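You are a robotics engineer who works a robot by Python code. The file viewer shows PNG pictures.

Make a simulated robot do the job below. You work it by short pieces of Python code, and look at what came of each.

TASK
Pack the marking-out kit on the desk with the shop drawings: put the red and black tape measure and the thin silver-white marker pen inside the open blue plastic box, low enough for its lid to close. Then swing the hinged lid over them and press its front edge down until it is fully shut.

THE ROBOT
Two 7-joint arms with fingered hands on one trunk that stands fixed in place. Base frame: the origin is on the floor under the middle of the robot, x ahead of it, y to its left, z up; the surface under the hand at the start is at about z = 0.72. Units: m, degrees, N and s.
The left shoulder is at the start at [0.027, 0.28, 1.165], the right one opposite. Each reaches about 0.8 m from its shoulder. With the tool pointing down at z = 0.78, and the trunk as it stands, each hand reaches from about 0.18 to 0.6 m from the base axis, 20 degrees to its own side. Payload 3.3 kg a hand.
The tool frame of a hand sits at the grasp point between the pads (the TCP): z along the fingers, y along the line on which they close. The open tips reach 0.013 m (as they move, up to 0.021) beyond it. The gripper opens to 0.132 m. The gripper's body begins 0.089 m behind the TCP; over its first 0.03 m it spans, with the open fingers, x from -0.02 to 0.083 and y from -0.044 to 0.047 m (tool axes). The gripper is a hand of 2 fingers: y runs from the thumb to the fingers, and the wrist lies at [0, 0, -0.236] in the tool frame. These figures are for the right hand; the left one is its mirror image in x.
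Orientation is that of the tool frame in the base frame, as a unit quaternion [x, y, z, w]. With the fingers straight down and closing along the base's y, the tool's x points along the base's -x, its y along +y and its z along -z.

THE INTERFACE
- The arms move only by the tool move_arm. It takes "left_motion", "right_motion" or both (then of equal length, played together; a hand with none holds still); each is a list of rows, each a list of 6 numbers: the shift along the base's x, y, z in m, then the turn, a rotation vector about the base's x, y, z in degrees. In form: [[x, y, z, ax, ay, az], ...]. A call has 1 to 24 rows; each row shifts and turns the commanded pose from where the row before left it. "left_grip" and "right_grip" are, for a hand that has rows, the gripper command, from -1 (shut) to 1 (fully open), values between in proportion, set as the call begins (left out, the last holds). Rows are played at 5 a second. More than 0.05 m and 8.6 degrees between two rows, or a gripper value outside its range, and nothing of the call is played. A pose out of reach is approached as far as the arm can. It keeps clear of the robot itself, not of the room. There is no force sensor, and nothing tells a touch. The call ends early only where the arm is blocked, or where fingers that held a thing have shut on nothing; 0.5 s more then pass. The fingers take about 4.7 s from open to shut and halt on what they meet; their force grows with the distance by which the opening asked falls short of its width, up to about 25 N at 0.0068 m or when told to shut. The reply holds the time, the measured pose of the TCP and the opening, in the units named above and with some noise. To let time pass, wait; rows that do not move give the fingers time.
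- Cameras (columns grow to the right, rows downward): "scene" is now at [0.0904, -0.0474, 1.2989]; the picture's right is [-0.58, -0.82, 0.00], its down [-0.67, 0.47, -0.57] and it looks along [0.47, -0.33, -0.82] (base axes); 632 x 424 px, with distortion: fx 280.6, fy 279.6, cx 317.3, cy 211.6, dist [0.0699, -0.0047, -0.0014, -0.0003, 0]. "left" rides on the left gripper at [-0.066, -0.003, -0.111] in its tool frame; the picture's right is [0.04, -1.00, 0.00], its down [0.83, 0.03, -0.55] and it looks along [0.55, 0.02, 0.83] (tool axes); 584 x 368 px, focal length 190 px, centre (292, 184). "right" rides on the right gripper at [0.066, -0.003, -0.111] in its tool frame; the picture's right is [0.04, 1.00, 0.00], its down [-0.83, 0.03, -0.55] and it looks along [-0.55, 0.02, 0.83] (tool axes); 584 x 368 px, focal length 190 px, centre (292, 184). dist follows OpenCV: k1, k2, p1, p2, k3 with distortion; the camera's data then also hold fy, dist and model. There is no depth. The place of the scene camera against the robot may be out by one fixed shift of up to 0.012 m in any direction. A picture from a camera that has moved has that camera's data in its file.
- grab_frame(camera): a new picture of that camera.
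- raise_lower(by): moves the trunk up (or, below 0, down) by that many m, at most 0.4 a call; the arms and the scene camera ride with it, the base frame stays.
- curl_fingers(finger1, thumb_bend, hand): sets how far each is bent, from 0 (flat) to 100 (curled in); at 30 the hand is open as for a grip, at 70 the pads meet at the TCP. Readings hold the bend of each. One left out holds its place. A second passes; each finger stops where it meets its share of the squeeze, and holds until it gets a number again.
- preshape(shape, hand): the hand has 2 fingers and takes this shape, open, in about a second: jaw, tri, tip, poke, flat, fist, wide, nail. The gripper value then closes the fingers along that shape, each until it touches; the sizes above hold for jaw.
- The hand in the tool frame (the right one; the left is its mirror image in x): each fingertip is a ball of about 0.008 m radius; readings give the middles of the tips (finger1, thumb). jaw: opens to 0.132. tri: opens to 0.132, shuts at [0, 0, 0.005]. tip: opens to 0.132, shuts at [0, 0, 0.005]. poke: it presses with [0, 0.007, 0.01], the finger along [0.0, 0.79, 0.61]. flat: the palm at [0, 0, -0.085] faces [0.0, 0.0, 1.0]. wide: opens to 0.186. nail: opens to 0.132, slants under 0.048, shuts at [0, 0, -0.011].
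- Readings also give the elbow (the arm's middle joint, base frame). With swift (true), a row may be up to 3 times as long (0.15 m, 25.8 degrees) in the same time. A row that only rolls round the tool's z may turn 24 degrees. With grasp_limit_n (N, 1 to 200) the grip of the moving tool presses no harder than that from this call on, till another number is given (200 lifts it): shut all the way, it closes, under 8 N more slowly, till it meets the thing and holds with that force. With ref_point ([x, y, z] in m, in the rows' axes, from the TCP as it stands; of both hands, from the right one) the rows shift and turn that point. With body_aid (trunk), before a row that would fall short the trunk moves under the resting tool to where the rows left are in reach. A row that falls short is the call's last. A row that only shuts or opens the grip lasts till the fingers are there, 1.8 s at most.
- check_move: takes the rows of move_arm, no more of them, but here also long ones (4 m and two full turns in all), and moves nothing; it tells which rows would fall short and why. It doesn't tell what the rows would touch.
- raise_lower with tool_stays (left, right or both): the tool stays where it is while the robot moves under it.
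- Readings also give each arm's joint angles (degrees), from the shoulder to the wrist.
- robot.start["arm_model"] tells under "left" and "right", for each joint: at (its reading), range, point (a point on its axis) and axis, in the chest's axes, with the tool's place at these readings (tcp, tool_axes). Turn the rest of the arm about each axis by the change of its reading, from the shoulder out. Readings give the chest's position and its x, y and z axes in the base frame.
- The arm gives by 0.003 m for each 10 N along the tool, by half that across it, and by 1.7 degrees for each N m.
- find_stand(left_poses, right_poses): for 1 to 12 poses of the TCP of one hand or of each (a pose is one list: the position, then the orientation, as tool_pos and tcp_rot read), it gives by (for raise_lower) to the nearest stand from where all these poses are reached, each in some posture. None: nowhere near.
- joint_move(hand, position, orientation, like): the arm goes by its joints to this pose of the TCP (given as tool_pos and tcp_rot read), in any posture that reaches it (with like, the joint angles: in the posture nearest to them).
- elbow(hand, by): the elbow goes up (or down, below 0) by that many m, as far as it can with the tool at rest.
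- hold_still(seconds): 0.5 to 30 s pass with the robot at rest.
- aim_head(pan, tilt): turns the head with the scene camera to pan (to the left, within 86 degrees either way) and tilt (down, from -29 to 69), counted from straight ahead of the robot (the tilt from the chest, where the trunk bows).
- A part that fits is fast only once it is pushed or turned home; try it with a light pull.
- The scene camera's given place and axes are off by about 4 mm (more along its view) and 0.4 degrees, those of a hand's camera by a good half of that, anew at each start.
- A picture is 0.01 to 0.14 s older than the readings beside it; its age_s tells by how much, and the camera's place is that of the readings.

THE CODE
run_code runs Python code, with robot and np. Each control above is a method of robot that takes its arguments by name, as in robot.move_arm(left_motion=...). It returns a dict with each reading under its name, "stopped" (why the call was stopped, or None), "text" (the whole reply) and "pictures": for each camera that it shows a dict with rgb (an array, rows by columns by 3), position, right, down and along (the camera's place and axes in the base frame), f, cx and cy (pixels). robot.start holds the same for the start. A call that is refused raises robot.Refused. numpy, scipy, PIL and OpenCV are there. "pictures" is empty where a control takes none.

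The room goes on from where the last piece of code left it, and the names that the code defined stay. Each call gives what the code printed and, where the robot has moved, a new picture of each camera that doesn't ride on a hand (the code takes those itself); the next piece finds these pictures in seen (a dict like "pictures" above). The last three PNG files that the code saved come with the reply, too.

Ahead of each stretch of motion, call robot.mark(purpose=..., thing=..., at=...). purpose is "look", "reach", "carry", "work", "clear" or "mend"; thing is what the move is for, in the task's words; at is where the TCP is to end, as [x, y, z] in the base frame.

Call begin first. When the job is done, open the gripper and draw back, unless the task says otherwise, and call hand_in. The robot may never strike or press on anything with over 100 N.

Request:
begin()

```text
The code runs in /workdir/runs/start0.
clock: 0.0
left_tool_pos: [0.4537, 0.2786, 1.1143]
left_tcp_rot: [0.0, 1.0, 0.001, -0.001]
left_grip_width: 0.1319
left_shape: jaw
left_bend: [30.0, 30.0]
left_fingertips: [[-0.0002, 0.0738, 0.0052], [-0.0005, -0.075, 0.005]]
left_joint angles: [141.7, 8.2, -144.1, 62.2, -83.2, 61.9, -147.4]
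left_elbow: [0.2345, 0.304, 1.3715]
right_tool_pos: [0.2927, -0.4244, 1.0903]
right_tcp_rot: [0.0, 1.0, 0.0, 0.001]
right_grip_width: 0.1319
right_shape: jaw
right_bend: [30.0, 30.0]
right_fingertips: [[0.0005, 0.0743, 0.004], [-0.0001, -0.0739, 0.0057]]
right_joint angles: [-2.6, 138.8, 19.1, 113.0, -75.5, 48.1, 40.3]
right_elbow: [0.0702, -0.4642, 1.3883]
trunk travel left (down, up): [-0.446, 0.315]
chest position: [0.0103, -0.0005, 1.1644]
chest axes: [[0.9993, 0.0, -0.0377], [0.0, 1.0, 0.001], [0.0377, -0.001, 0.9993]]
head pan, tilt: [-35.3, 54.7]
at 0 s; pictures: scene
```

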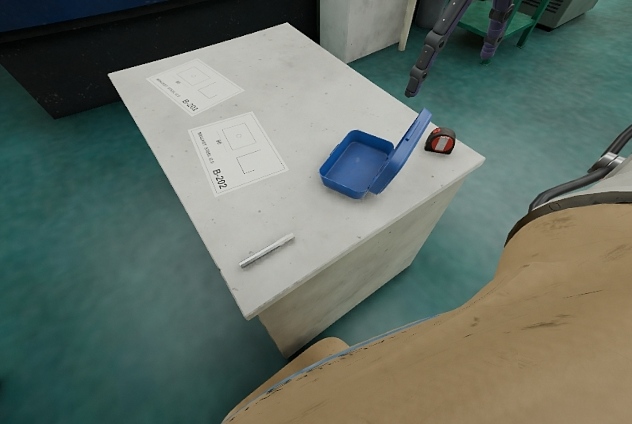

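```python
import cv2, json
from PIL import Image
print(robot.start.keys())
for k,v in robot.start.items():
    if k not in ('pictures','text'): print(k, v)
P={}
for c in ['scene','left','right']:
    r=robot.grab_frame(camera=c)
    p=r['pictures'][c]; P[c]=p
    print(c,{k:v for k,v in p.items() if k!='rgb'})
    Image.fromarray(p['rgb']).resize((p['rgb'].shape[1]*2,p['rgb'].shape[0]*2),Image.LANCZOS).save(f'{c}0.png')
```

```text
dict_keys(['stopped', 'text', 'clock', 'left_tool_pos', 'left_tcp_rot', 'left_grip_width', 'left_shape', 'left_bend', 'left_fingertips', 'left_joint angles', 'left_elbow', 'right_tool_pos', 'right_tcp_rot', 'right_grip_width', 'right_shape', 'right_bend', 'right_fingertips', 'right_joint angles', 'right_elbow', 'trunk travel left (down, up)', 'chest position', 'chest axes', 'head pan, tilt', 'pictures', 'arm_model'])
stopped None
clock 0.0
left_tool_pos [0.4537, 0.2786, 1.1143]
left_tcp_rot [0.0, 1.0, 0.001, -0.001]
left_grip_width 0.1319
left_shape jaw
left_bend [30.0, 30.0]
left_fingertips [[-0.0002, 0.0738, 0.0052], [-0.0005, -0.075, 0.005]]
left_joint angles [141.7, 8.2, -144.1, 62.2, -83.2, 61.9, -147.4]
left_elbow [0.2345, 0.304, 1.3715]
right_tool_pos [0.2927, -0.4244, 1.0903]
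right_tcp_rot [0.0, 1.0, 0.0, 0.001]
right_grip_width 0.1319
right_shape jaw
right_bend [30.0, 30.0]
right_fingertips [[0.0005, 0.0743, 0.004], [-0.0001, -0.0739, 0.0057]]
right_joint angles [-2.6, 138.8, 19.1, 113.0, -75.5, 48.1, 40.3]
right_elbow [0.0702, -0.4642, 1.3883]
trunk travel left (down, up) [-0.446, 0.315]
chest position [0.0103, -0.0005, 1.1644]
chest axes [[0.9993, 0.0, -0.0377], [0.0, 1.0, 0.001], [0.0377, -0.001, 0.9993]]
head pan, tilt [-35.3, 54.7]
arm_model {'left': {'at': [141.68, 8.19, -144.07, 62.19, -83.18, 61.87, -147.36], 'range': [[-66.0, 170.0], [-23.0, 147.0], [-147.0, 147.0], [2.0, 144.0], [-84.0, 84.0], [-115.0, 115.0], [-172.0, 172.0]], 'point': [[0.0162, 0.2153, 0.0006], [0.0162, 0.2813, 0.0006], [0.0696, 0.2938, 0.0686], [0.2137, 0.3065, 0.215], [0.397, 0.2292, 0.2361], [0.4319, 0.2818, 0.204], [0.4341, 0.2817, 0.1491]], 'axis': [[0.0, -1.0, 0.001], [-0.7865, 0.0006, 0.6176], [-0.6113, -0.1431, -0.7784], [0.3903, 0.8011, -0.4538], [-0.2195, -0.3977, -0.8909], [-0.8414, 0.5393, -0.0334], [-0.0392, 0.0007, 0.9992]], 'slides': [False, False, False, False, False, False, False], 'tcp': [0.4412, 0.2816, -0.0321], 'tool_axes': [[-0.9992, 0.0, -0.0392], [0.0, 1.0, -0.0007], [0.0392, -0.0007, -0.9992]]}, 'right': {'at': [-2.56, 138.83, 19.08, 113.03, -75.52, 48.08, 40.28], 'range': [[-66.0, 170.0], [-23.0, 147.0], [-147.0, 147.0], [2.0, 144.0], [-84.0, 84.0], [-115.0, 115.0], [-172.0, 172.0]], 'point': [[0.0162, -0.2131, 0.0011], [0.0162, -0.2791, 0.0011], [0.0189, -0.3366, 0.0669], [0.0522, -0.4636, 0.2253], [0.2349, -0.3822, 0.2205], [0.2708, -0.4225, 0.1747], [0.273, -0.4225, 0.1197]], 'axis': [[0.0, -1.0, 0.001], [-0.9991, 0.0001, 0.0415], [0.0312, -0.6576, 0.7528], [-0.3008, 0.712, 0.6345], [0.4016, -0.5088, 0.7614], [0.7624, 0.6465, 0.0299],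 [0.0401, -0.0011, -0.9992]], 'slides': [False, False, False, False, False, False, False], 'tcp': [0.2803, -0.4227, -0.0615], 'tool_axes': [[-0.9992, 0.0001, -0.0401], [0.0002, 1.0, -0.0011], [0.0401, -0.0011, -0.9992]]}}
scene {'position': array([ 0.0904, -0.0474,  1.2989]), 'right': array([-0.5777, -0.8163,  0.0011]), 'down': array([-0.6684,  0.4722, -0.5746]), 'along': array([ 0.4686, -0.3327, -0.8184]), 'f': 280.6, 'cx': 317.3, 'cy': 211.6, 'fy': 279.6, 'dist': array([ 0.0699, -0.0047, -0.0014, -0.0003,  0.    ]), 'model': 'radial', 'age_s': 0.037}
left {'position': array([0.521 , 0.2776, 1.2252]), 'right': array([-0.0405, -0.9992, -0.0022]), 'down': array([-0.8316,  0.0325,  0.5545]), 'along': array([-0.554 ,  0.0243, -0.8322]), 'f': 189.9, 'cx': 292.0, 'cy': 184.0, 'age_s': 0.047}
right {'position': array([ 0.2267, -0.4278,  1.2012]), 'right': array([-0.0398,  0.9992,  0.0014]), 'down': array([0.8335, 0.0324, 0.5516]), 'along': array([ 0.5511,  0.0231, -0.8341]), 'f': 189.9, 'cx': 292.0, 'cy': 184.0, 'age_s': 0.045}
at 0 s; pictures: scene0.png, left0.png, right0.png
```

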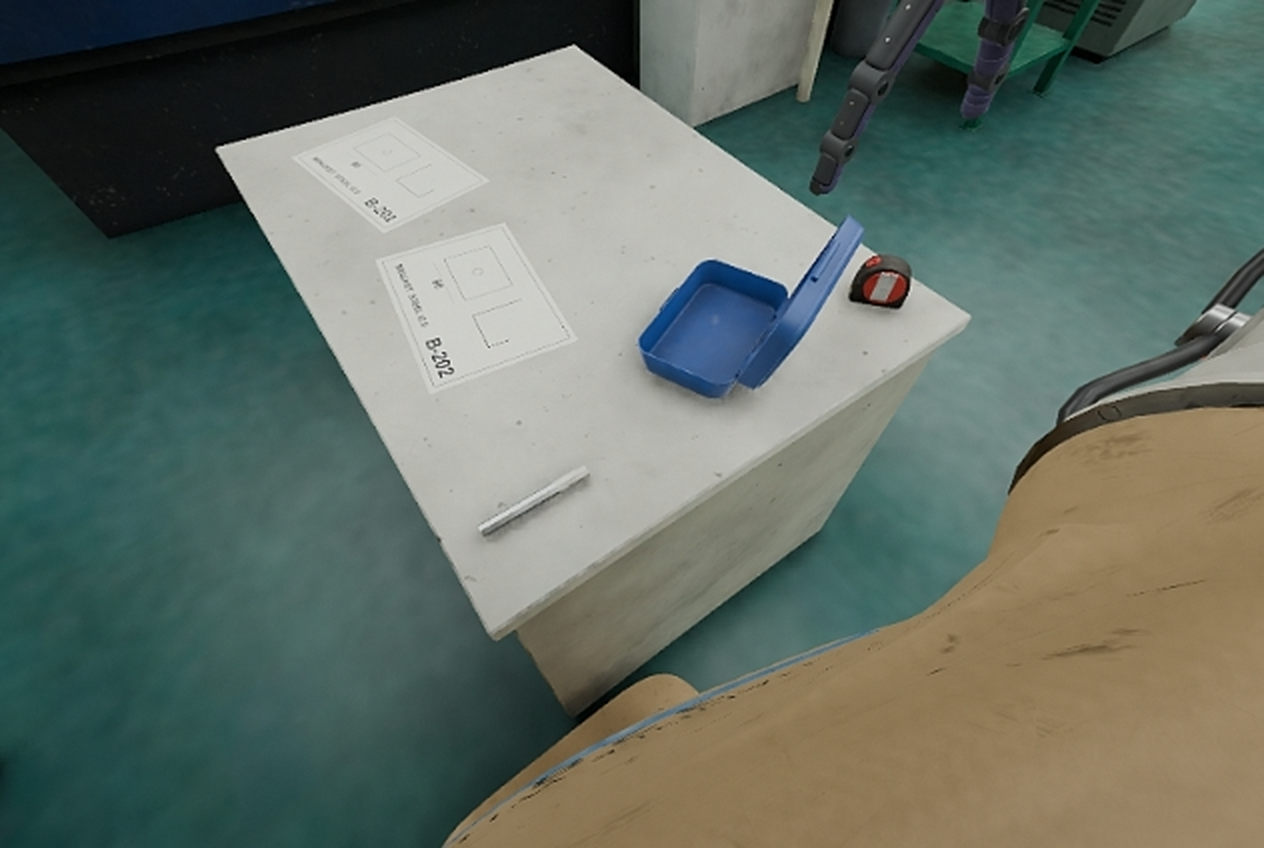

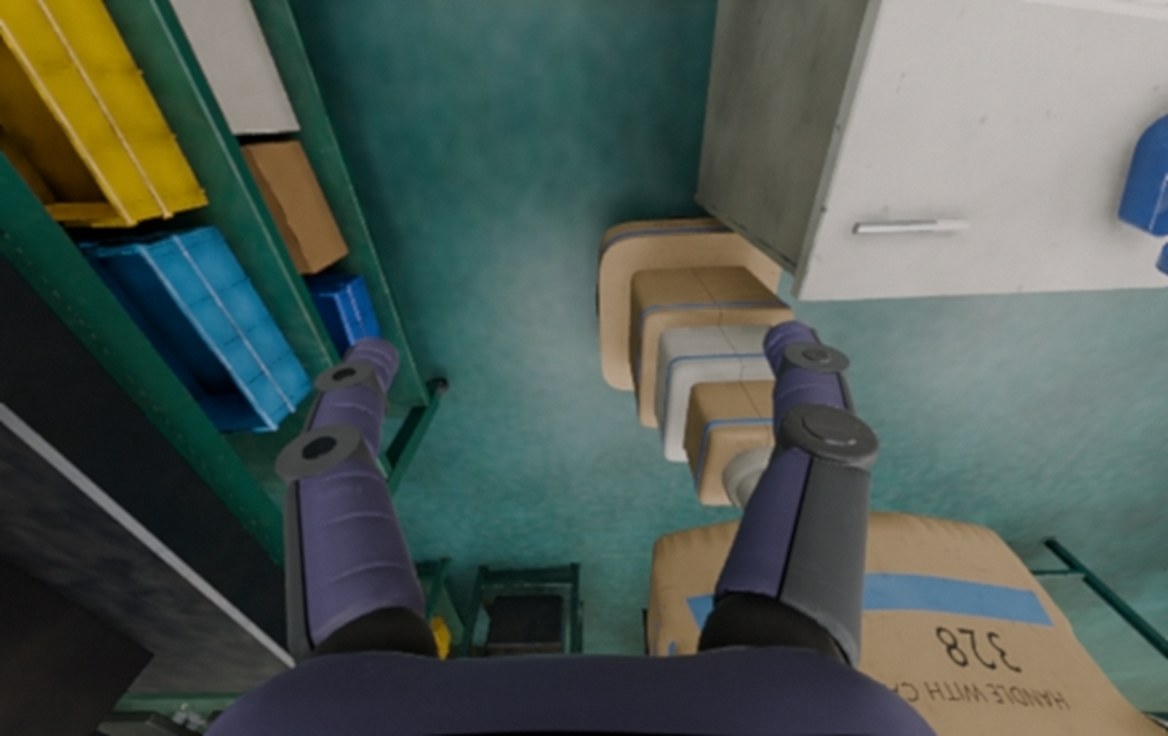

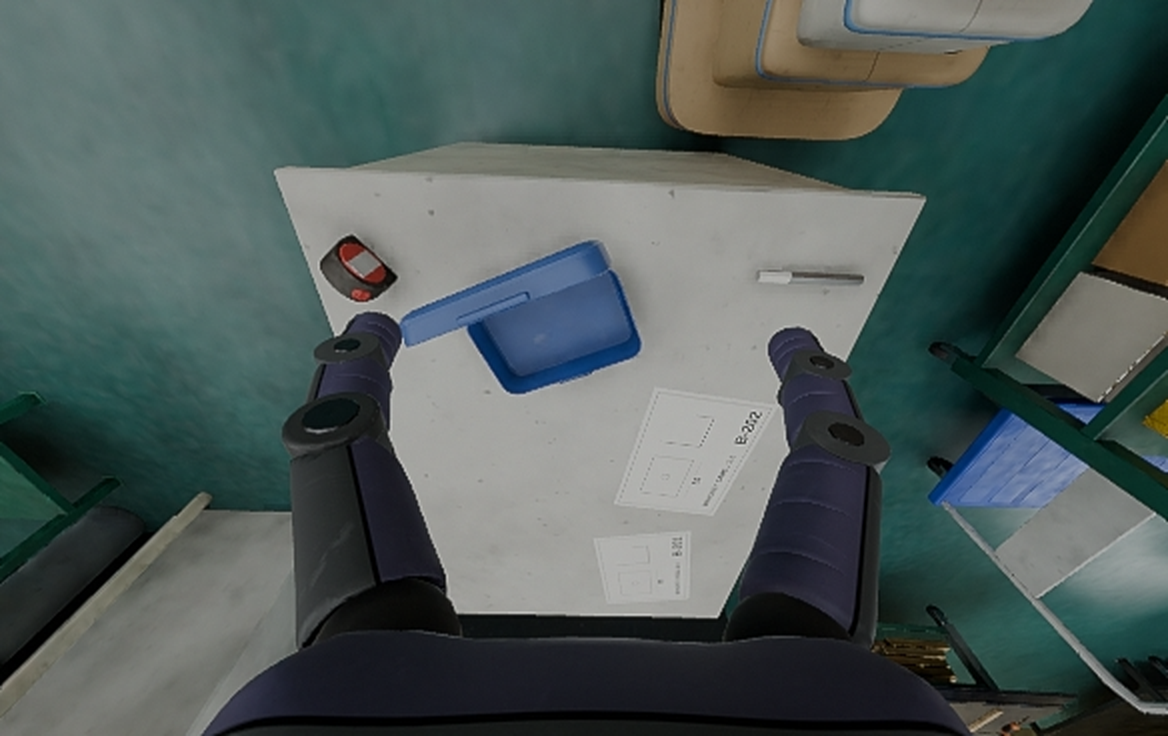

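```python
from scipy.spatial.transform import Rotation as R
from PIL import ImageDraw
def grab(c,n=4):
    ps=[robot.grab_frame(camera=c)['pictures'][c] for _ in range(n)]
    p=dict(ps[-1]); p['rgb']=np.mean([q['rgb'].astype(float) for q in ps],0).round().astype(np.uint8)
    for k in ('position','right','down','along'): p[k]=np.mean([q[k] for q in ps],0)
    return p
def K(p): return np.array([[p['f'],0,p['cx']],[0,p.get('fy',p['f']),p['cy']],[0,0,1.]])
def D(p): return np.array(p.get('dist',np.zeros(5)),float)
def RC(p):
    M=np.array([p['right'],p['down'],p['along']],float); u,s,vt=np.linalg.svd(M); return u@vt
def ray(p,uv):
    n=cv2.undistortPoints(np.array([[uv]],float),K(p),D(p))[0,0]
    d=RC(p).T@np.array([n[0],n[1],1]); return np.array(p['position']),d/np.linalg.norm(d)
def onz(p,uv,z):
    o,d=ray(p,uv); return o+d*(z-o[2])/d[2]
def proj(p,X):
    X=np.atleast_2d(np.array(X,float)); Xc=(X-p['position'])@RC(p).T
    return cv2.projectPoints(Xc,np.zeros(3),np.zeros(3),K(p),D(p))[0][:,0]
def tri(obs):
    A=np.zeros((3,3));b=np.zeros(3)
    for p,uv in obs:
        o,d=ray(p,uv);M=np.eye(3)-np.outer(d,d);A+=M;b+=M@o
    X=np.linalg.solve(A,b)
    return X.round(4),[np.round(proj(p,X)[0]-uv,1) for p,uv in obs]
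def crop(p,x0,y0,x1,y1,s,name,pts=None,lines=None,gain=1,step=10,grid=True):
    a=np.clip(p['rgb'][y0:y1,x0:x1].astype(float)*gain,0,255).astype(np.uint8)
    im=Image.fromarray(a).resize(((x1-x0)*s,(y1-y0)*s),Image.BICUBIC); d=ImageDraw.Draw(im)
    T=lambda u,v:((u-x0+.5)*s,(v-y0+.5)*s)
    if grid:
        for u in range((x0//step+1)*step,x1,step):
            d.text((T(u,0)[0]-8,0),str(u),fill=(255,255,0))
            for v in range((y0//step+1)*step,y1,step):
                X,Y=T(u,v); d.line([X-2,Y,X+2,Y],fill=(255,160,0)); d.line([X,Y-2,X,Y+2],fill=(255,160,0))
        for v in range((y0//step+1)*step,y1,step): d.text((0,T(0,v)[1]-5),str(v),fill=(255,255,0))
    if pts is not None:
        for u,v in proj(p,pts):
            X,Y=T(u,v); d.ellipse([X-2,Y-2,X+2,Y+2],fill=(255,0,255))
    if lines is not None:
        for L in lines:
            d.line([T(u,v) for u,v in proj(p,L)],fill=(0,255,0))
    im.save(name)
S0=grab('scene',6);R0=grab('right',6);L0=grab('left',6)
crop(S0,305,95,470,210,8,'a.png',gain=1.3)
crop(R0,150,105,330,205,8,'b.png',gain=1.5)
crop(S0,225,220,310,280,12,'c.png')
print(tri([(S0,(248,317)),(R0,(462.5,98)),(L0,(399,149.5))]))
print(tri([(S0,(485,158.5)),(R0,(137.5,84.3))]))
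print(tri([(S0,(108,74)),(R0,(360,308.5))]))
print(tri([(S0,(215,196.5)),(R0,(389,202.5))]))
print(tri([(S0,(288.5,169.5)),(R0,(327,194))]))
print(tri([(S0,(251.5,111)),(R0,(307,252))]))
```

```text
(array([ 0.2902, -0.0216,  0.7163]), [array([-0.1,  2.1]), array([-0.2,  0.8]), array([ 1. , -0.4])])
(array([ 0.2906, -0.7622,  0.7326]), [array([1.4, 0.3]), array([1.4, 1.6])])
(array([ 1.3268, -0.02  ,  0.7249]), [array([0.5, 0.9]), array([0.1, 0.6])])
(array([ 0.6096, -0.094 ,  0.7194]), [array([0.9, 1.2]), array([0.2, 1.1])])
(array([ 0.5844, -0.3011,  0.7174]), [array([0.8, 1.1]), array([0.1, 1.1])])
(array([ 0.8778, -0.3406,  0.7169]), [array([0.6, 1.3]), array([0. , 1.1])])
at 0 s; pictures: a.png, b.png, c.png
```

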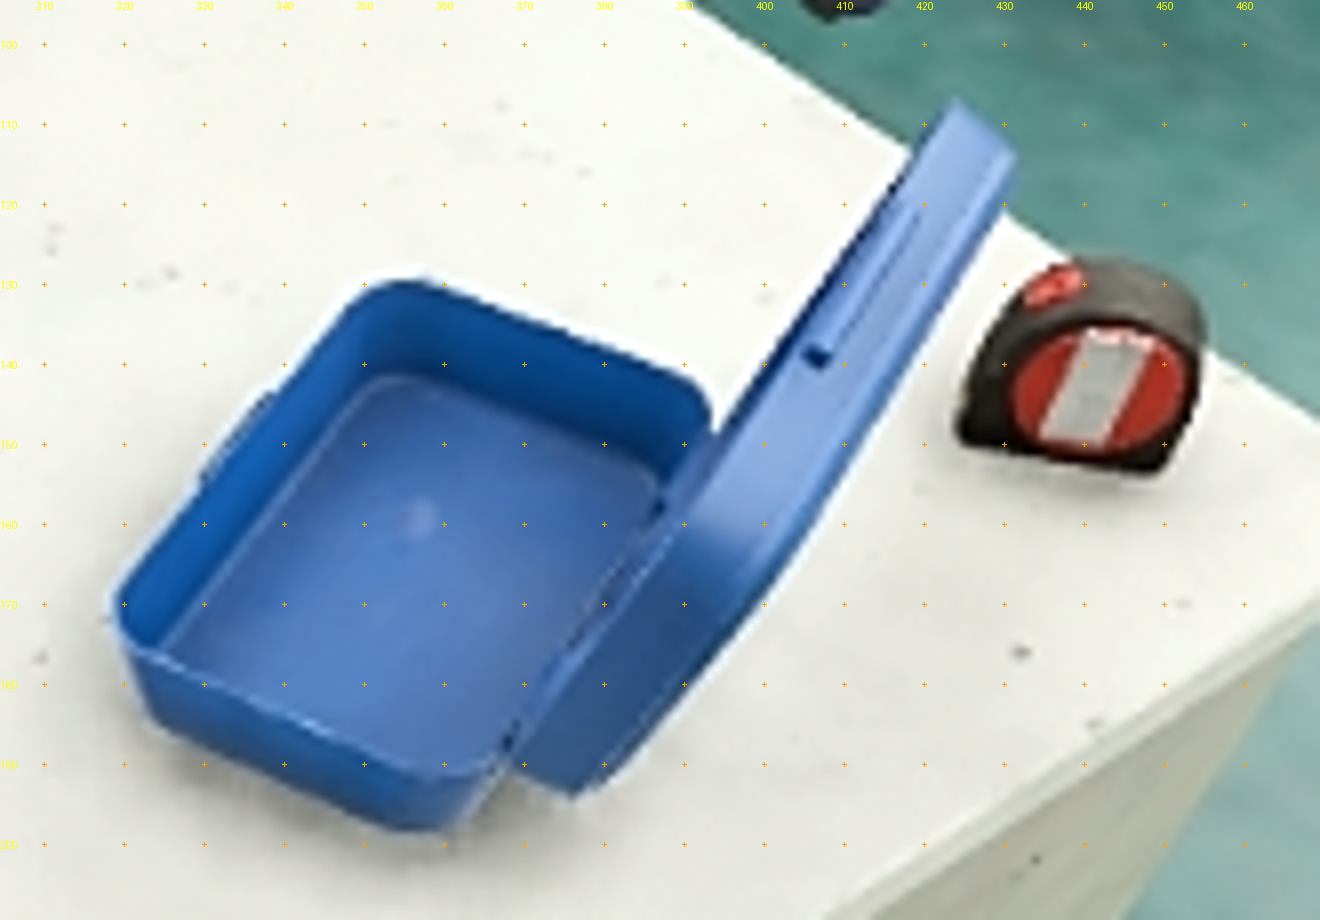

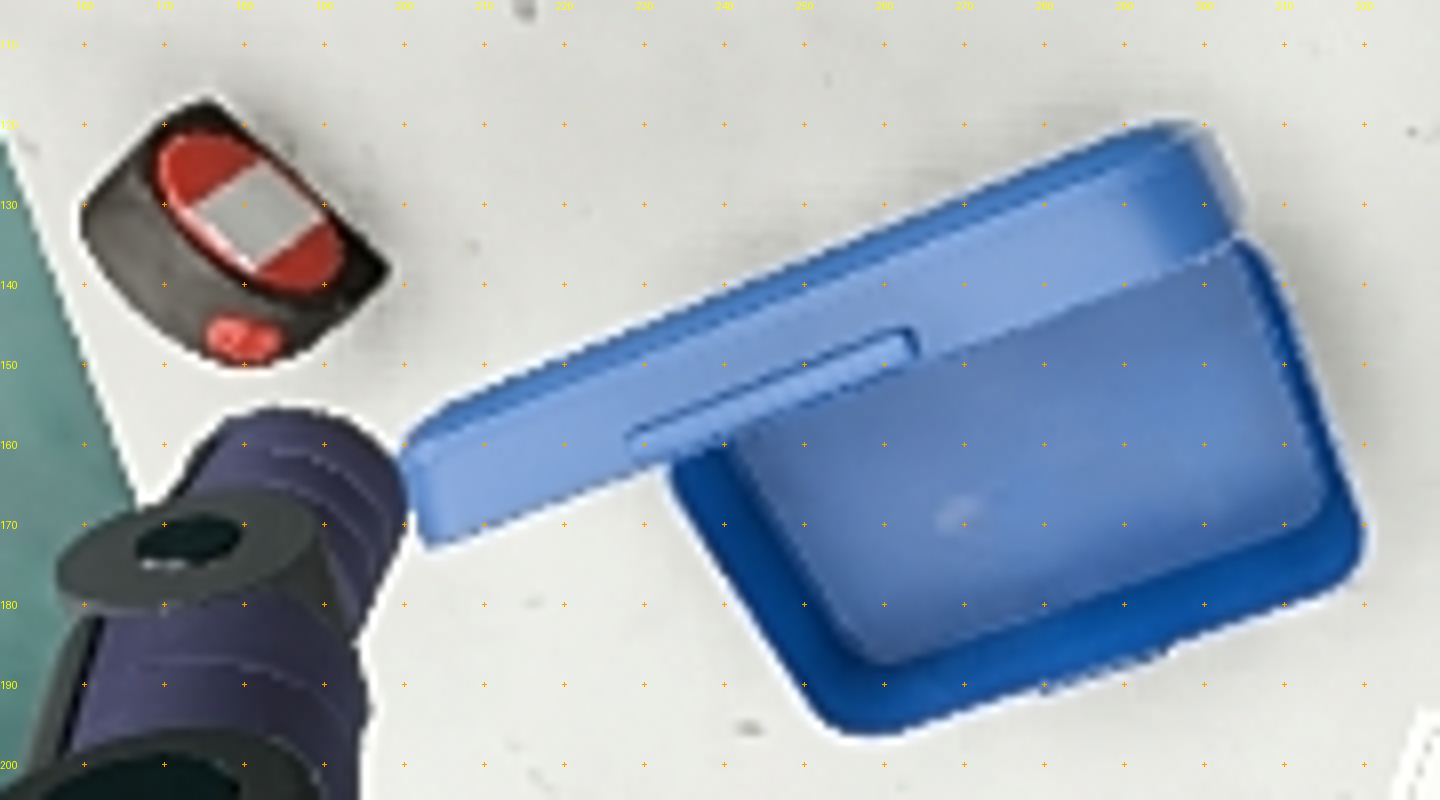

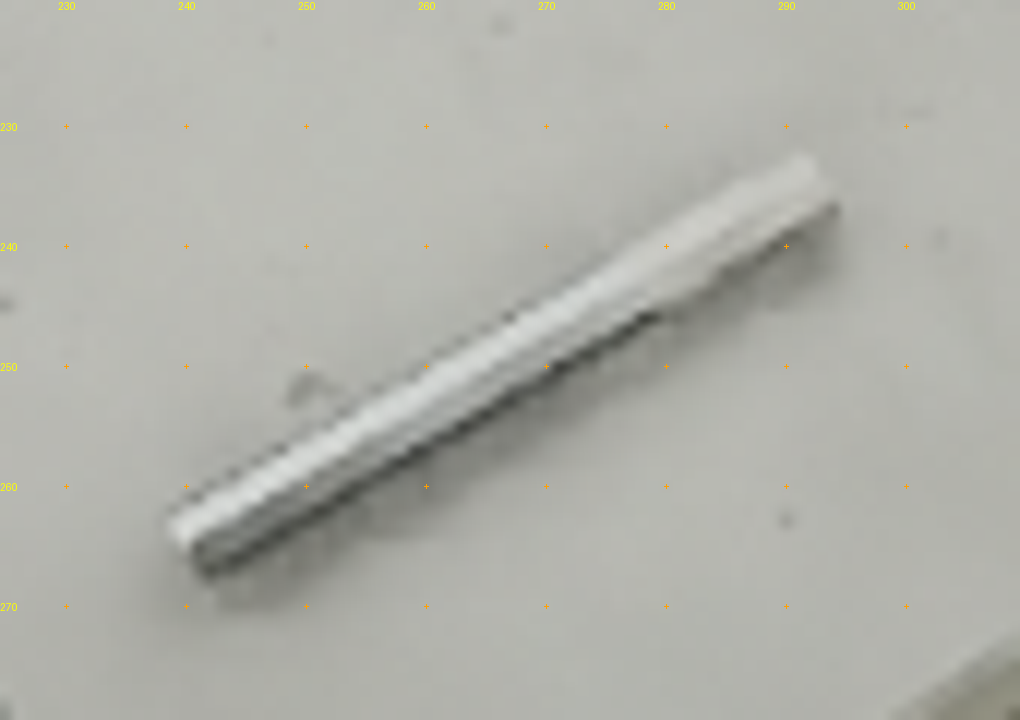

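```python
def ortho(p,z,x0,x1,y0,y1,res):
    xs=np.arange(x1,x0,-res);ys=np.arange(y1,y0,-res)
    X,Y=np.meshgrid(xs,ys,indexing='ij')
    uv=proj(p,np.c_[X.ravel(),Y.ravel(),np.full(X.size,z)]).reshape(X.shape+(2,)).astype(np.float32)
    return cv2.remap(p['rgb'],uv[...,0],uv[...,1],cv2.INTER_CUBIC)
crop(S0,180,95,500,330,4,'a.png',step=20)
crop(R0,130,70,470,270,4,'b.png',step=20,gain=1.3)
crop(L0,384,0,584,160,6,'c.png',step=20,gain=1.2)
```

```text
at 0 s; pictures: a.png, b.png, c.png
```

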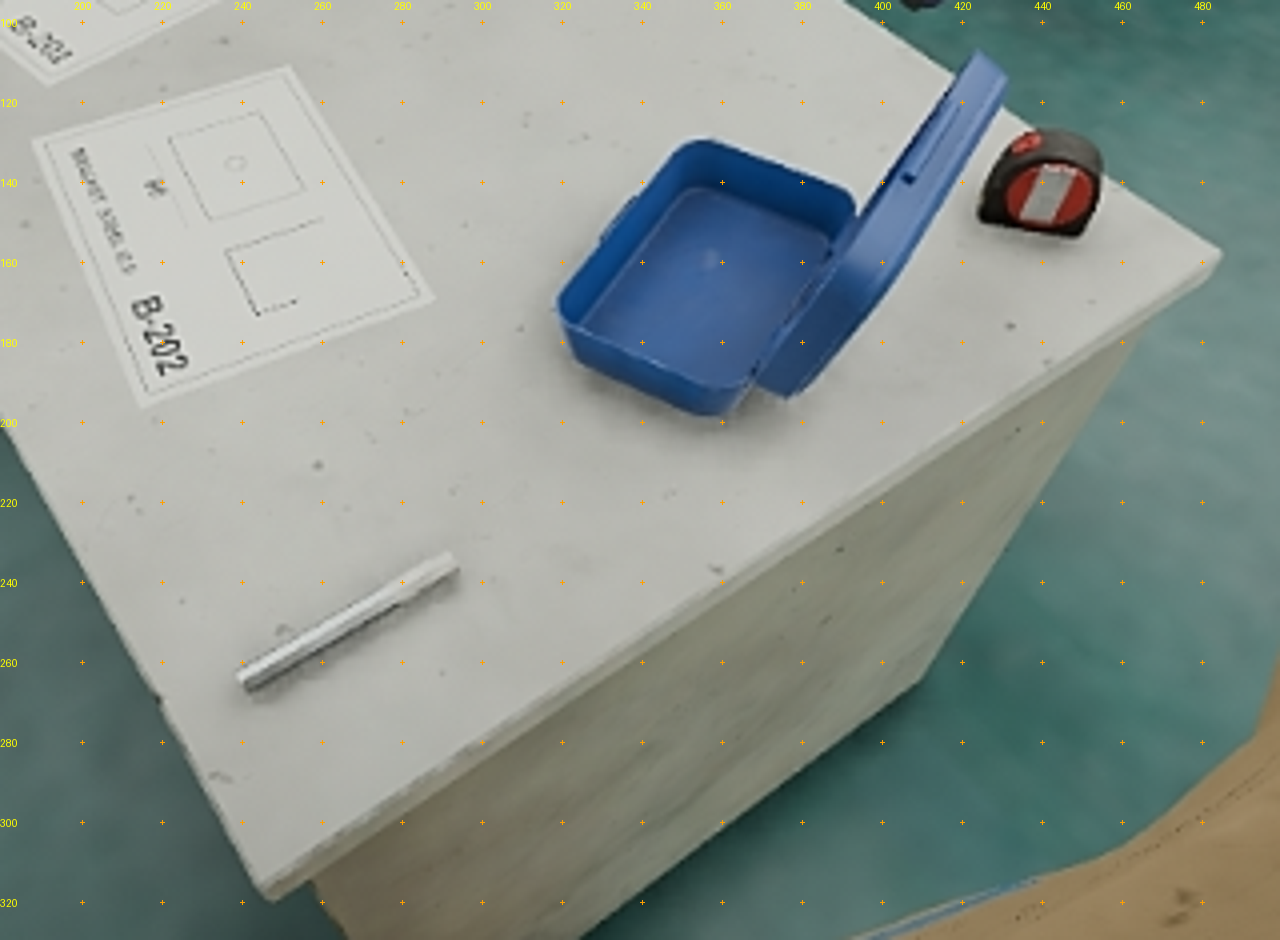

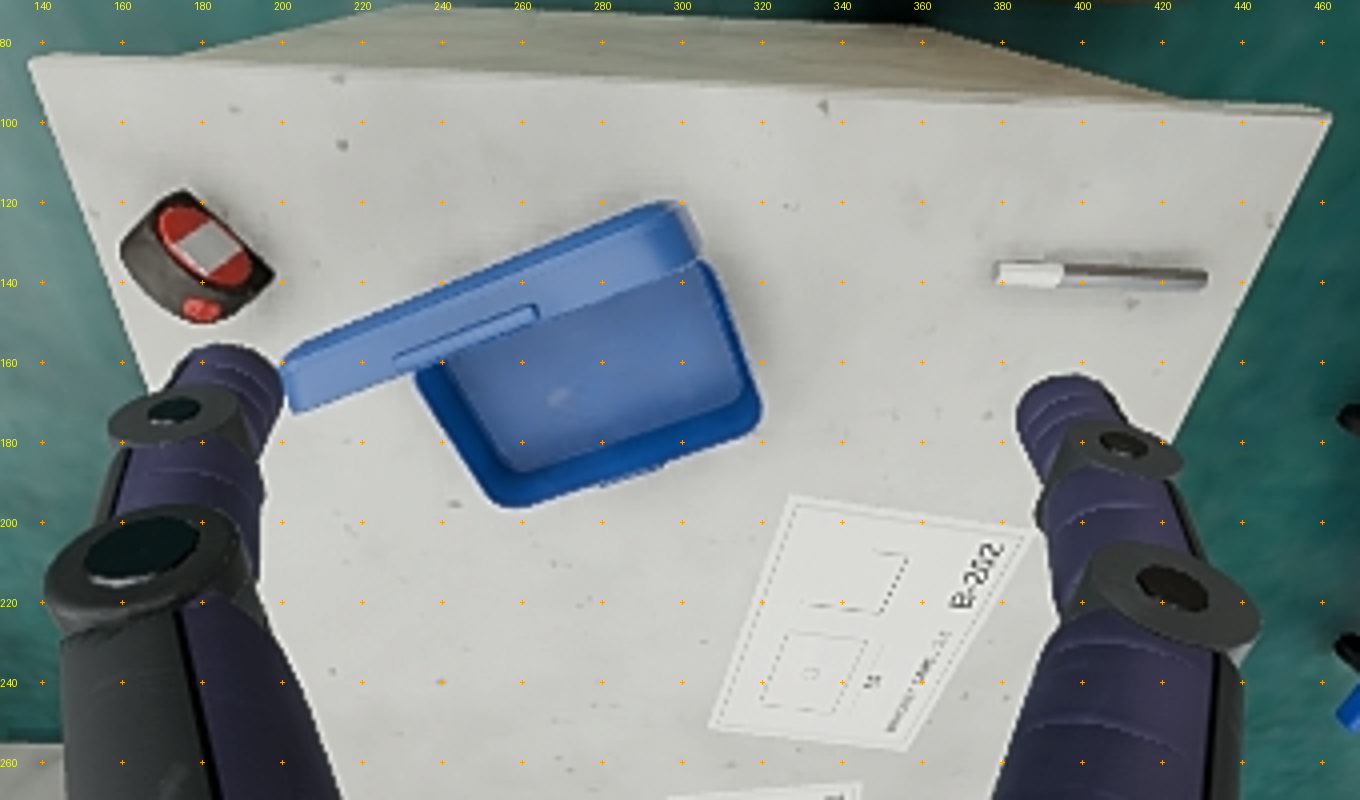

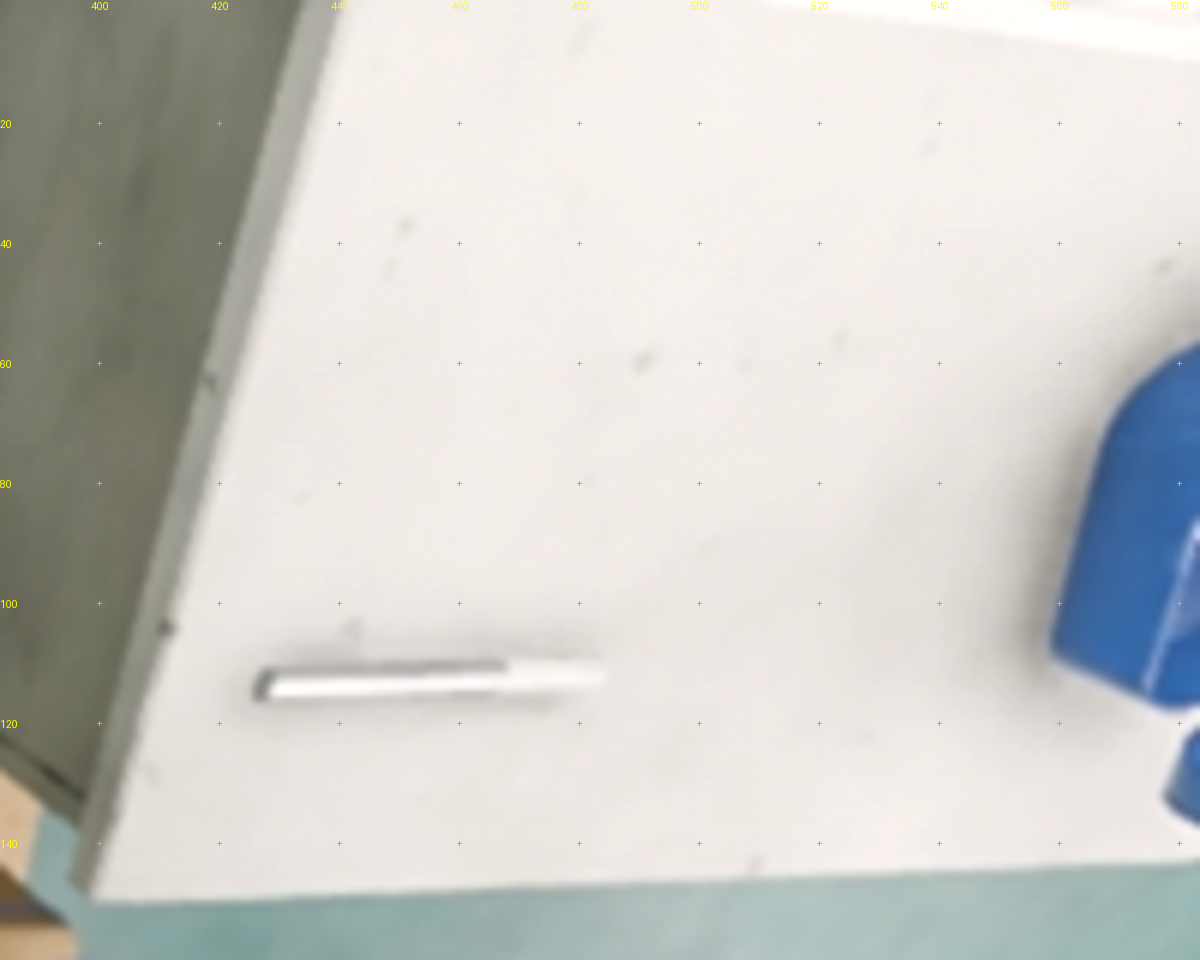

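```python
from scipy.optimize import least_squares
def corr(p,c):
    q=dict(p);M=RC(p); q['position']=np.array(p['position'])+M.T@c[:3]
    M2=R.from_rotvec(np.radians(c[3:])).as_matrix().T@M
    q['right'],q['down'],q['along']=M2; return q
F=[{'S0':(432,176),'R0':(215,106)},
{'S0':(358.5,237),'R0':(335.5,96),'L0':(509.5,143.3)},
{'S0':(250.3,252),'R0':(412.3,145.3),'L0':(442.2,104.2)},
{'S0':(259,210.8),'L0':(490.7,59.7)},
{'S0':(309.7,176.7),'L0':(577.3,43.7)},
{'S0':(288.5,169.3),'R0':(327,193)},
{'S0':(251.8,111),'R0':(306.5,251.5)},
{'S0':(187.5,129.5),'R0':(355.8,257.3)},
{'S0':(441.3,185),'R0':(214,89.3)},
{'S0':(452.7,169.8),'R0':(188.3,96.8)},
{'S0':(212.3,219),'L0':(451,37.2)},
{'S0':(234.3,288.8),'R0':(446.8,124.3),'L0':(408.5,128.2)},
{'S0':(485,157.5),'R0':(136.4,84.5)},
]
RAW={'S0':(S0,0),'R0':(R0,1),'L0':(L0,2)}
def BA(F,RAW,zs=0.004):
    n=len(F)
    x0=np.r_[np.zeros(18),0.72,np.concatenate([onz(RAW[list(f)[0]][0],f[list(f)[0]],0.72)[:2] for f in F])]
    def res(x):
        C=x[:18].reshape(3,6);cams={k:corr(v[0],C[v[1]]) for k,v in RAW.items()};r=[]
        for i,f in enumerate(F):
            X=np.r_[x[19+2*i:21+2*i],x[18]]
            for k,uv in f.items(): r+=list((proj(cams[k],X)[0]-uv)/0.4)
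        r+=list(C[0]/[.007,.007,.008,.4,.4,.4])+list(C[1]/[.002,.002,.003,.3,.3,.25])+list(C[2]/[.002,.002,.003,.3,.3,.25])+[(x[18]-.72)/zs]
        return np.array(r)
    s=least_squares(res,x0,x_scale='jac');return s
s=BA(F,RAW);CC=s.x[:18].reshape(3,6);ZT=s.x[18]
np.set_printoptions(suppress=True,precision=4,linewidth=160)
print(CC,ZT,s.fun.round(1))
Sc,Rc,Lc=corr(S0,CC[0]),corr(R0,CC[1]),corr(L0,CC[2])
print('pen end L',tri([(Sc,(240,265)),(Rc,(431.2,139.2)),(Lc,(427,113.5))]))
print('pen end R',tri([(Sc,(293,234.5)),(Rc,(378.5,137.5)),(Lc,(484,111.5))]))
print('tape corner1',tri([(Sc,(424.3,150)),(Rc,(198.3,138))]),onz(Sc,(424.3,150),ZT),onz(Rc,(198.3,138),ZT))
print('tape corner2',tri([(Sc,(449.5,154)),(Rc,(175.5,116.5))]),onz(Sc,(449.5,154),ZT),onz(Rc,(175.5,116.5),ZT))
print('tape button',tri([(Sc,(436,130)),(Rc,(180,147))]))
print('tape label c',tri([(Sc,(441.3,143.3)),(Rc,(181.3,131.3))]))
print('label corners',tri([(Sc,(434.7,149)),(Rc,(190,131.5))]),tri([(Sc,(442.3,150)),(Rc,(182,124.3))]),tri([(Sc,(440.3,136)),(Rc,(181,138.5))]),tri([(Sc,(448.3,137)),(Rc,(173,130.5))]))
print('box floor dot',tri([(Sc,(357,159)),(Rc,(269.3,168.5))]))
print('latch end',tri([(Sc,(406.5,138)),(Rc,(263,147))]),tri([(Sc,(418,120)),(Rc,(228,160.5))]))
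print('box catch',tri([(Sc,(334,148.5)),(Rc,(287,188.3))]))
```

```text
[[ 0.0072  0.0054 -0.0015 -0.1505 -0.1834  0.0394]
 [ 0.0008  0.0009 -0.0009 -0.0737  0.089  -0.0159]
 [ 0.0005 -0.0002 -0.0003  0.1338 -0.1128  0.0388]] 0.7173228048367453 [-0.1 -0.5  0.2 -0.4  0.5 -0.4  0.2  0.3 -0.4  0.1 -0.2 -0.  -0.1 -0.4  0.1 -0.2  0.   0.3  0.1 -0.1  0.2  0.1 -0.1 -0.2  0.1  0.2 -0.   0.3  0.2 -0.1  0.2
  0.1  0.1 -0.5  0.3 -0.4  0.3 -0.6  0.4 -0.2 -1.1  0.8 -0.9 -0.1 -0.3  0.1  0.3  0.2  0.2  0.3  0.   0.6 -0.   0.2  0.4  0.3  0.1  0.3  1.   0.8 -0.2 -0.4
 -0.5  0.1  0.4  0.4 -0.3 -0.2  0.3 -0.1  0.3 -0.1 -0.1  0.4 -0.4  0.2 -0.7]
pen end L (array([ 0.3891, -0.0579,  0.7262]), [array([-0.8,  0.5]), array([-0.9,  0.3]), array([0.2, 0.5])])
pen end R (array([ 0.3888, -0.1955,  0.7268]), [array([-0.1, -0.7]), array([-0.1, -0.1]), array([-0.8,  0.4])])
tape corner1 (array([ 0.4124, -0.6655,  0.7175]), [array([-0., -0.]), array([-0., -0.])]) [ 0.4125 -0.6657  0.7173] [ 0.4125 -0.6656  0.7173]
tape corner2 (array([ 0.3584, -0.7083,  0.719 ]), [array([-0.1, -0. ]), array([-0.1, -0.1])]) [ 0.359  -0.7103  0.7173] [ 0.3592 -0.7092  0.7173]
tape button (array([ 0.4125, -0.6826,  0.7806]), [array([0.1, 0.1]), array([0.1, 0.1])])
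tape label c (array([ 0.3835, -0.6848,  0.7531]), [array([-0.1, -0. ]), array([-0. , -0.1])])
label corners (array([ 0.3895, -0.6745,  0.7338]), [array([-0.2, -0.1]), array([-0.1, -0.3])]) (array([ 0.3737, -0.6899,  0.7325]), [array([0.2, 0.1]), array([0.1, 0.2])]) (array([ 0.3915, -0.6762,  0.7778]), [array([-0.2, -0.1]), array([-0.1, -0.3])]) (array([ 0.3737, -0.6873,  0.7801]), [array([0.2, 0.1]), array([0.1, 0.2])])
box floor dot (array([ 0.4953, -0.4803,  0.7214]), [array([0.1, 0.2]), array([0. , 0.2])])
latch end (array([ 0.355 , -0.4702,  0.8989]), [array([0.1, 0.1]), array([0.1, 0.2])]) (array([ 0.3836, -0.5338,  0.8974]), [array([0.1, 0.1]), array([0. , 0.1])])
box catch (array([ 0.5375, -0.4274,  0.7577]), [array([0.1, 0.2]), array([0. , 0.2])])
at 0 s; pictures: none, as the robot has not moved
```

```python
def rrect(a,b,r,n=12,m=12):
    pts=[]
    for k,(sx,sy) in enumerate([(1,1),(-1,1),(-1,-1),(1,-1)]):
        for t in np.linspace(k*np.pi/2,(k+1)*np.pi/2,n): pts.append([sx*(a-r)+r*np.cos(t),sy*(b-r)+r*np.sin(t)])
    pts.append(pts[0]); return np.array(pts)
def dpoly(uv,P):
    a=P[:-1];b=P[1:];d=b-a;out=[]
    for q in np.atleast_2d(uv):
        t=np.clip(((q-a)*d).sum(1)/((d*d).sum(1)+1e-12),0,1); out.append(np.linalg.norm(a+t[:,None]*d-q,axis=1).min())
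    return np.array(out)
def Rz(d): return R.from_euler('z',d,degrees=True).as_matrix()
def ring(cx,cy,yaw,a,b,r,z):
    q=rrect(a,b,r); return np.c_[q,np.full(len(q),z)]@Rz(yaw).T+[cx,cy,0]
rimS=[(318.5,169.5),(324.5,161.4),(342,140.1),(348.3,132.3),(355.8,129.1),(367,132.4),(379.5,137),(390.8,141.4),(393.5,146.4),(321.2,175.6),(335.6,182.3),(351.8,189.8),(359.5,191.7),(366,190),(374.7,178.5),(384.7,162.2)]
rimR=[(233,164.5),(242,178.9),(250.8,192),(258.3,196.6),(272,193.5),(305.8,182.6),(315.8,178.9),(320,172),(314.5,154.5),(308.9,138.9)]
flS=[(326.4,173.9),(338.3,157),(347.6,144.3),(354.5,141.4),(369.5,146.4),(384.5,152)]
flR=[(241.4,161.4),(248.3,174.5),(254.5,183.9),(260.8,187.5),(287,179.3),(312,170.5),(315.1,165.8),(310.8,152),(305.1,138.3)]
def res(x):
    r1=ring(*x[:7]); r2=ring(x[0],x[1],x[2],x[3]-x[7],x[4]-x[7],x[5]-x[7]*.5,x[8])
    return np.r_[dpoly(rimS,proj(Sc,r1)),dpoly(rimR,proj(Rc,r1)),dpoly(flS,proj(Sc,r2)),dpoly(flR,proj(Rc,r2))]
s=least_squares(res,[.475,-.455,24,.068,.095,.02,.77,.005,.722],x_scale=[.01,.01,3,.01,.01,.01,.01,.01,.01]);B=s.x;print(B,s.fun.round(1))
def b2w(q,B=None):
    B=globals()['B'] if B is None else B
    return np.array(q,float)@Rz(B[2]).T+[B[0],B[1],0]
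def w2b(q): return (np.array(q,float)-[B[0],B[1],0])@Rz(B[2])
print('latch',w2b([[.355,-.4702,.8989],[.3836,-.5338,.8974]]),'catch',w2b([.5375,-.4274,.7577]))
def lidring(th,h,inset=0,hx=None,hz=None):
    hx=-B[3]-0.003 if hx is None else hx; hz=B[6] if hz is None else hz
    q=rrect(B[3]-inset,B[4]-inset,B[5]);P=np.c_[q,np.full(len(q),B[6]+h)]-[hx,0,hz]
    return b2w(R.from_euler('y',-th,degrees=True).apply(P)+[hx,0,hz])
Ls=[ring(*B[:7]),lidring(110,0),lidring(110,0.022,.003)]
crop(Sc,305,95,470,210,8,'a.png',gain=1.3,lines=Ls)
crop(Rc,150,105,330,205,8,'b.png',gain=1.5,lines=Ls)
```

```text
[ 0.4715 -0.4551 24.1648  0.0698  0.1046  0.0249  0.7593  0.0097  0.7256] [0.1 0.2 0.5 0.5 0.3 0.5 0.5 0.5 0.3 0.1 0.2 0.6 0.1 0.1 0.3 0.1 0.  0.3 0.6 0.3 0.2 0.5 0.3 0.4 0.2 0.2 0.9 0.  0.4 0.2 0.2 0.  0.4 0.5 0.1 0.2 0.3 0.4 0.2
 0.1 0.4]
latch [[-0.1124  0.0339  0.8989]
 [-0.1124 -0.0358  0.8974]] catch [ 0.0716 -0.0018  0.7577]
at 0 s; pictures: a.png, b.png
```

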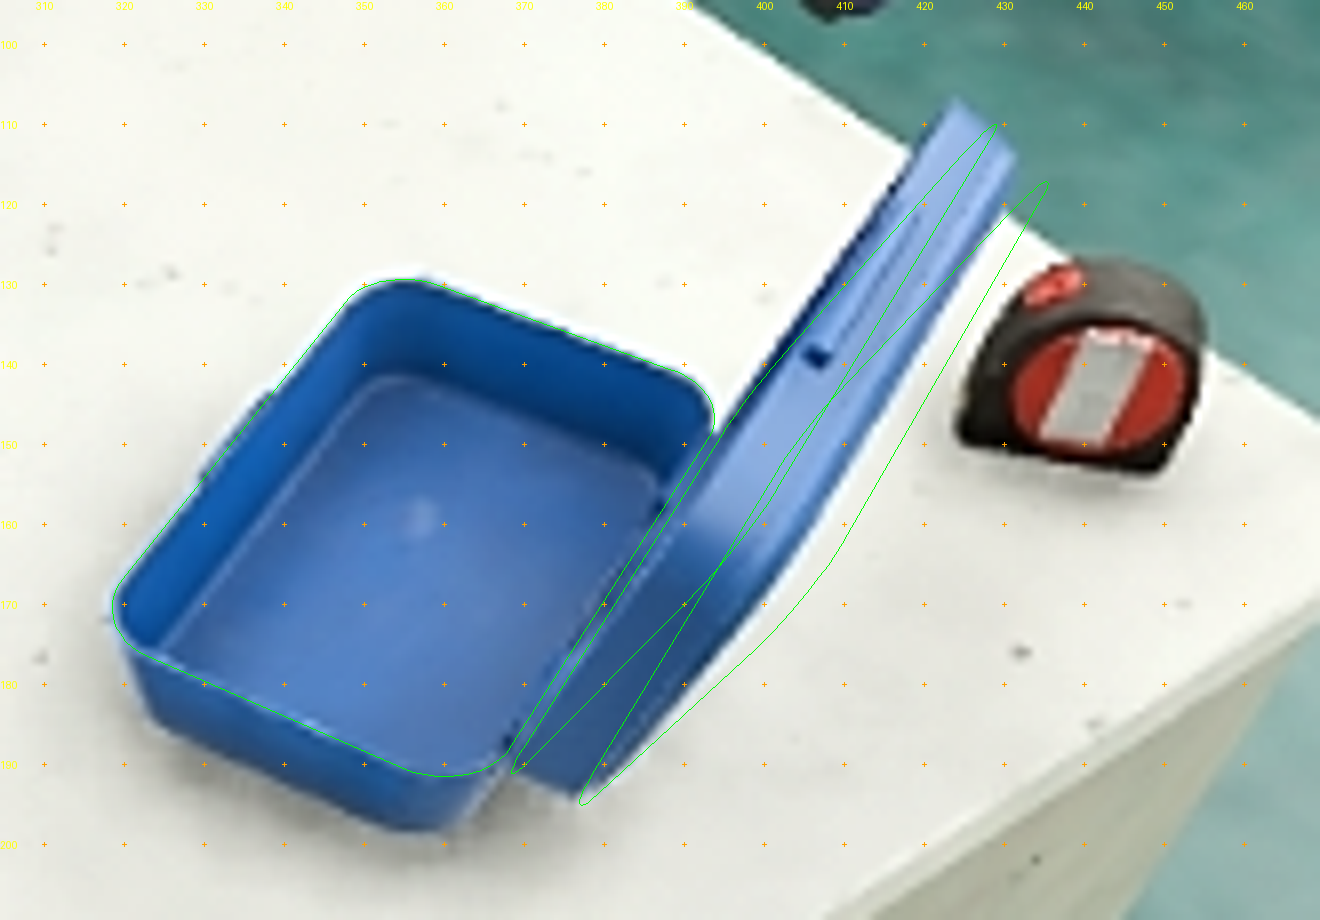

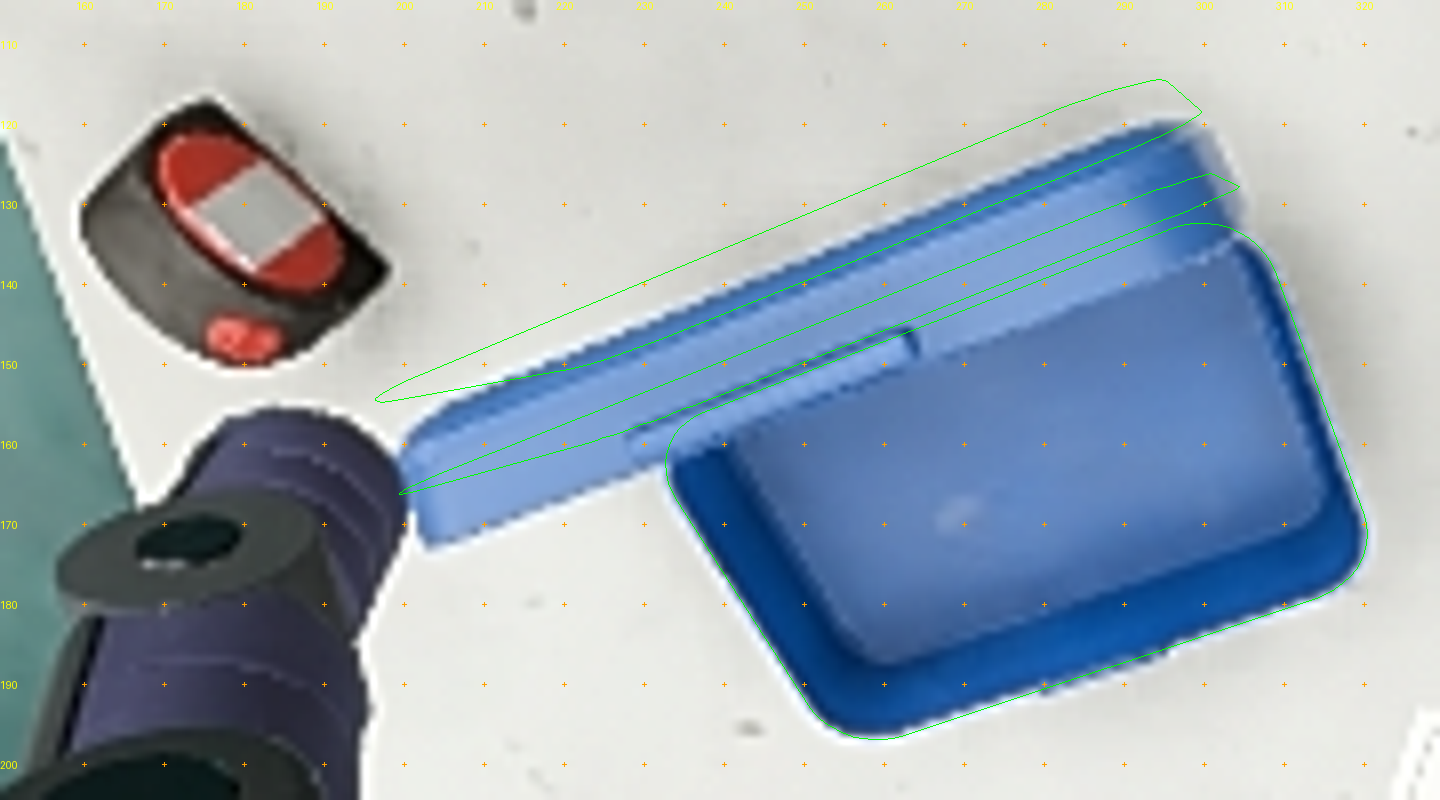

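```python
from scipy.spatial import ConvexHull
def tape_prof(r,zc,fr,bk):
    t=np.radians(np.linspace(0,200,22)); P=np.c_[r*np.cos(t),zc+r*np.sin(t)]
    return np.r_[P,[[-bk,0],[fr,0],[fr,0.008]],P[:1]]
def tape_pts(x,zt=None):
    cx,cy,yaw,r,zc,fr,bk,h=x; P=tape_prof(r,zc,fr,bk); zt=ZT if zt is None else zt
    return [np.c_[P[:,0],np.full(len(P),s*h),P[:,1]+zt]@Rz(yaw).T+[cx,cy,0] for s in (1,-1)]
def hull(uv):
    h=ConvexHull(uv).vertices; return uv[np.r_[h,h[0]]]
f8=lambda L,x0,y0,s=8:[(X/s+x0-.5,Y/s+y0-.5) for X,Y in L]
tS=f8([(955,425),(962,445),(1060,463),(1155,476),(1172,462),(1195,410),(1206,345),(1195,295),(1160,267),(1115,256),(1070,262),(1015,298),(980,345),(965,385)],305,95)
tR=f8([(207,97),(300,178),(392,266),(380,292),(335,328),(290,358),(200,358),(150,325),(105,275),(80,220),(95,188),(150,135),(190,105)],150,105)
def res(x):
    P=np.concatenate(tape_pts(x)); return np.r_[dpoly(tS,hull(proj(Sc,P))),dpoly(tR,hull(proj(Rc,P)))]
s=least_squares(res,[.392,-.70,38,.036,.036,.038,.03,.014],x_scale=[.01,.01,5,.01,.01,.01,.01,.01]);TP=s.x;print(TP,s.fun.round(1))
Ls=[ring(*B[:7]),lidring(105,0),lidring(105,0.02,.002),lidring(105,0.024,.006)]+tape_pts(TP)
crop(Sc,365,95,470,200,9,'a.png',gain=1.5,lines=Ls)
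crop(Rc,150,105,330,205,8,'b.png',gain=1.5,lines=Ls)
AM=robot.start['arm_model']['right']
CH=np.array(robot.start['chest position']);CA=np.array(robot.start['chest axes']).T
def fk(q,dz=0,full=False):
    Rm=np.eye(3);t=np.zeros(3);pts=[]
    for i in range(7):
        p=np.array(AM['point'][i]);a=np.array(AM['axis'][i]);a=a/np.linalg.norm(a)
        pts.append(CA@(Rm@p+t)+CH+[0,0,dz])
        Ri=R.from_rotvec(a*np.radians(q[i]-AM['at'][i])).as_matrix()
        t=t+Rm@(p-Ri@p);Rm=Rm@Ri
    pos=CA@(Rm@np.array(AM['tcp'])+t)+CH+[0,0,dz];M=CA@Rm@np.array(AM['tool_axes']).T
    return (pos,M,np.array(pts)) if full else (pos,M)
print(fk(AM['at'],full=True))
RG=np.array(AM['range'])
def ik(pos,M,q0,dz=0):
    def r(q):
        p,m=fk(q,dz);return np.r_[(p-pos)*100,R.from_matrix(m@M.T).as_rotvec()*20,(q-q0)*0.0005]
    s=least_squares(r,np.clip(q0,RG[:,0]+1,RG[:,1]-1),bounds=(RG[:,0],RG[:,1]));return s.x,np.linalg.norm(s.fun[:6])
def frame(z,x):
    z=np.array(z,float);z/=np.linalg.norm(z);x=np.array(x,float);x-=z*(x@z);x/=np.linalg.norm(x);return np.c_[x,np.cross(z,x),z]
UP=np.array([0,0,1.]);sd=lambda a:np.sin(np.radians(a));cd=lambda a:np.cos(np.radians(a))
u=Rz(TP[2])[:,0];w=Rz(TP[2])[:,1];bx=Rz(B[2])[:,0];by=Rz(B[2])[:,1]
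tc=np.array([TP[0],TP[1],ZT+TP[4]])
pose=lambda p,M:list(map(float,p))+list(map(float,R.from_matrix(M).as_quat()))
for al in (60,70,78):
    Mg=frame(-w*sd(al)-UP*cd(al),UP);be=90-al
    Mp=frame(-by*sd(be)-UP*cd(be),by)
    pg=tc-0.013*Mg[:,2];pp=b2w([0,-.055,.738])-0.013*Mp[:,2]
    print(al,robot.find_stand(right_poses=[pose(pg,Mg),pose(pg-0.08*Mg[:,2],Mg),pose(pp,Mp),pose(pp+[0,0,.1],Mp)])['text'])
```

```text
[ 0.3943 -0.6967 37.3551  0.0341  0.0342  0.0361  0.0352  0.0142] [0.2 0.1 0.1 0.5 0.7 0.5 0.5 0.1 0.1 0.  0.1 0.6 0.2 0.4 0.1 0.2 0.1 0.3 0.1 0.2 0.4 0.1 0.2 0.  0.5 0.4 0.1]
(array([ 0.2881, -0.4231,  1.092 ]), array([[-1.    ,  0.0002,  0.0024],
       [ 0.0001,  1.    , -0.0001],
       [-0.0024, -0.0001, -1.    ]]), array([[ 0.0265, -0.2136,  1.1647],
       [ 0.0265, -0.2796,  1.1646],
       [ 0.0317, -0.3372,  1.2302],
       [ 0.071 , -0.4643,  1.3871],
       [ 0.2533, -0.3829,  1.3755],
       [ 0.2875, -0.4232,  1.3283],
       [ 0.2876, -0.4231,  1.2733]]))
60 by: -0.1
70 by: -0.1
78 by: -0.2
at 0 s; pictures: scene, a.png, b.png
```

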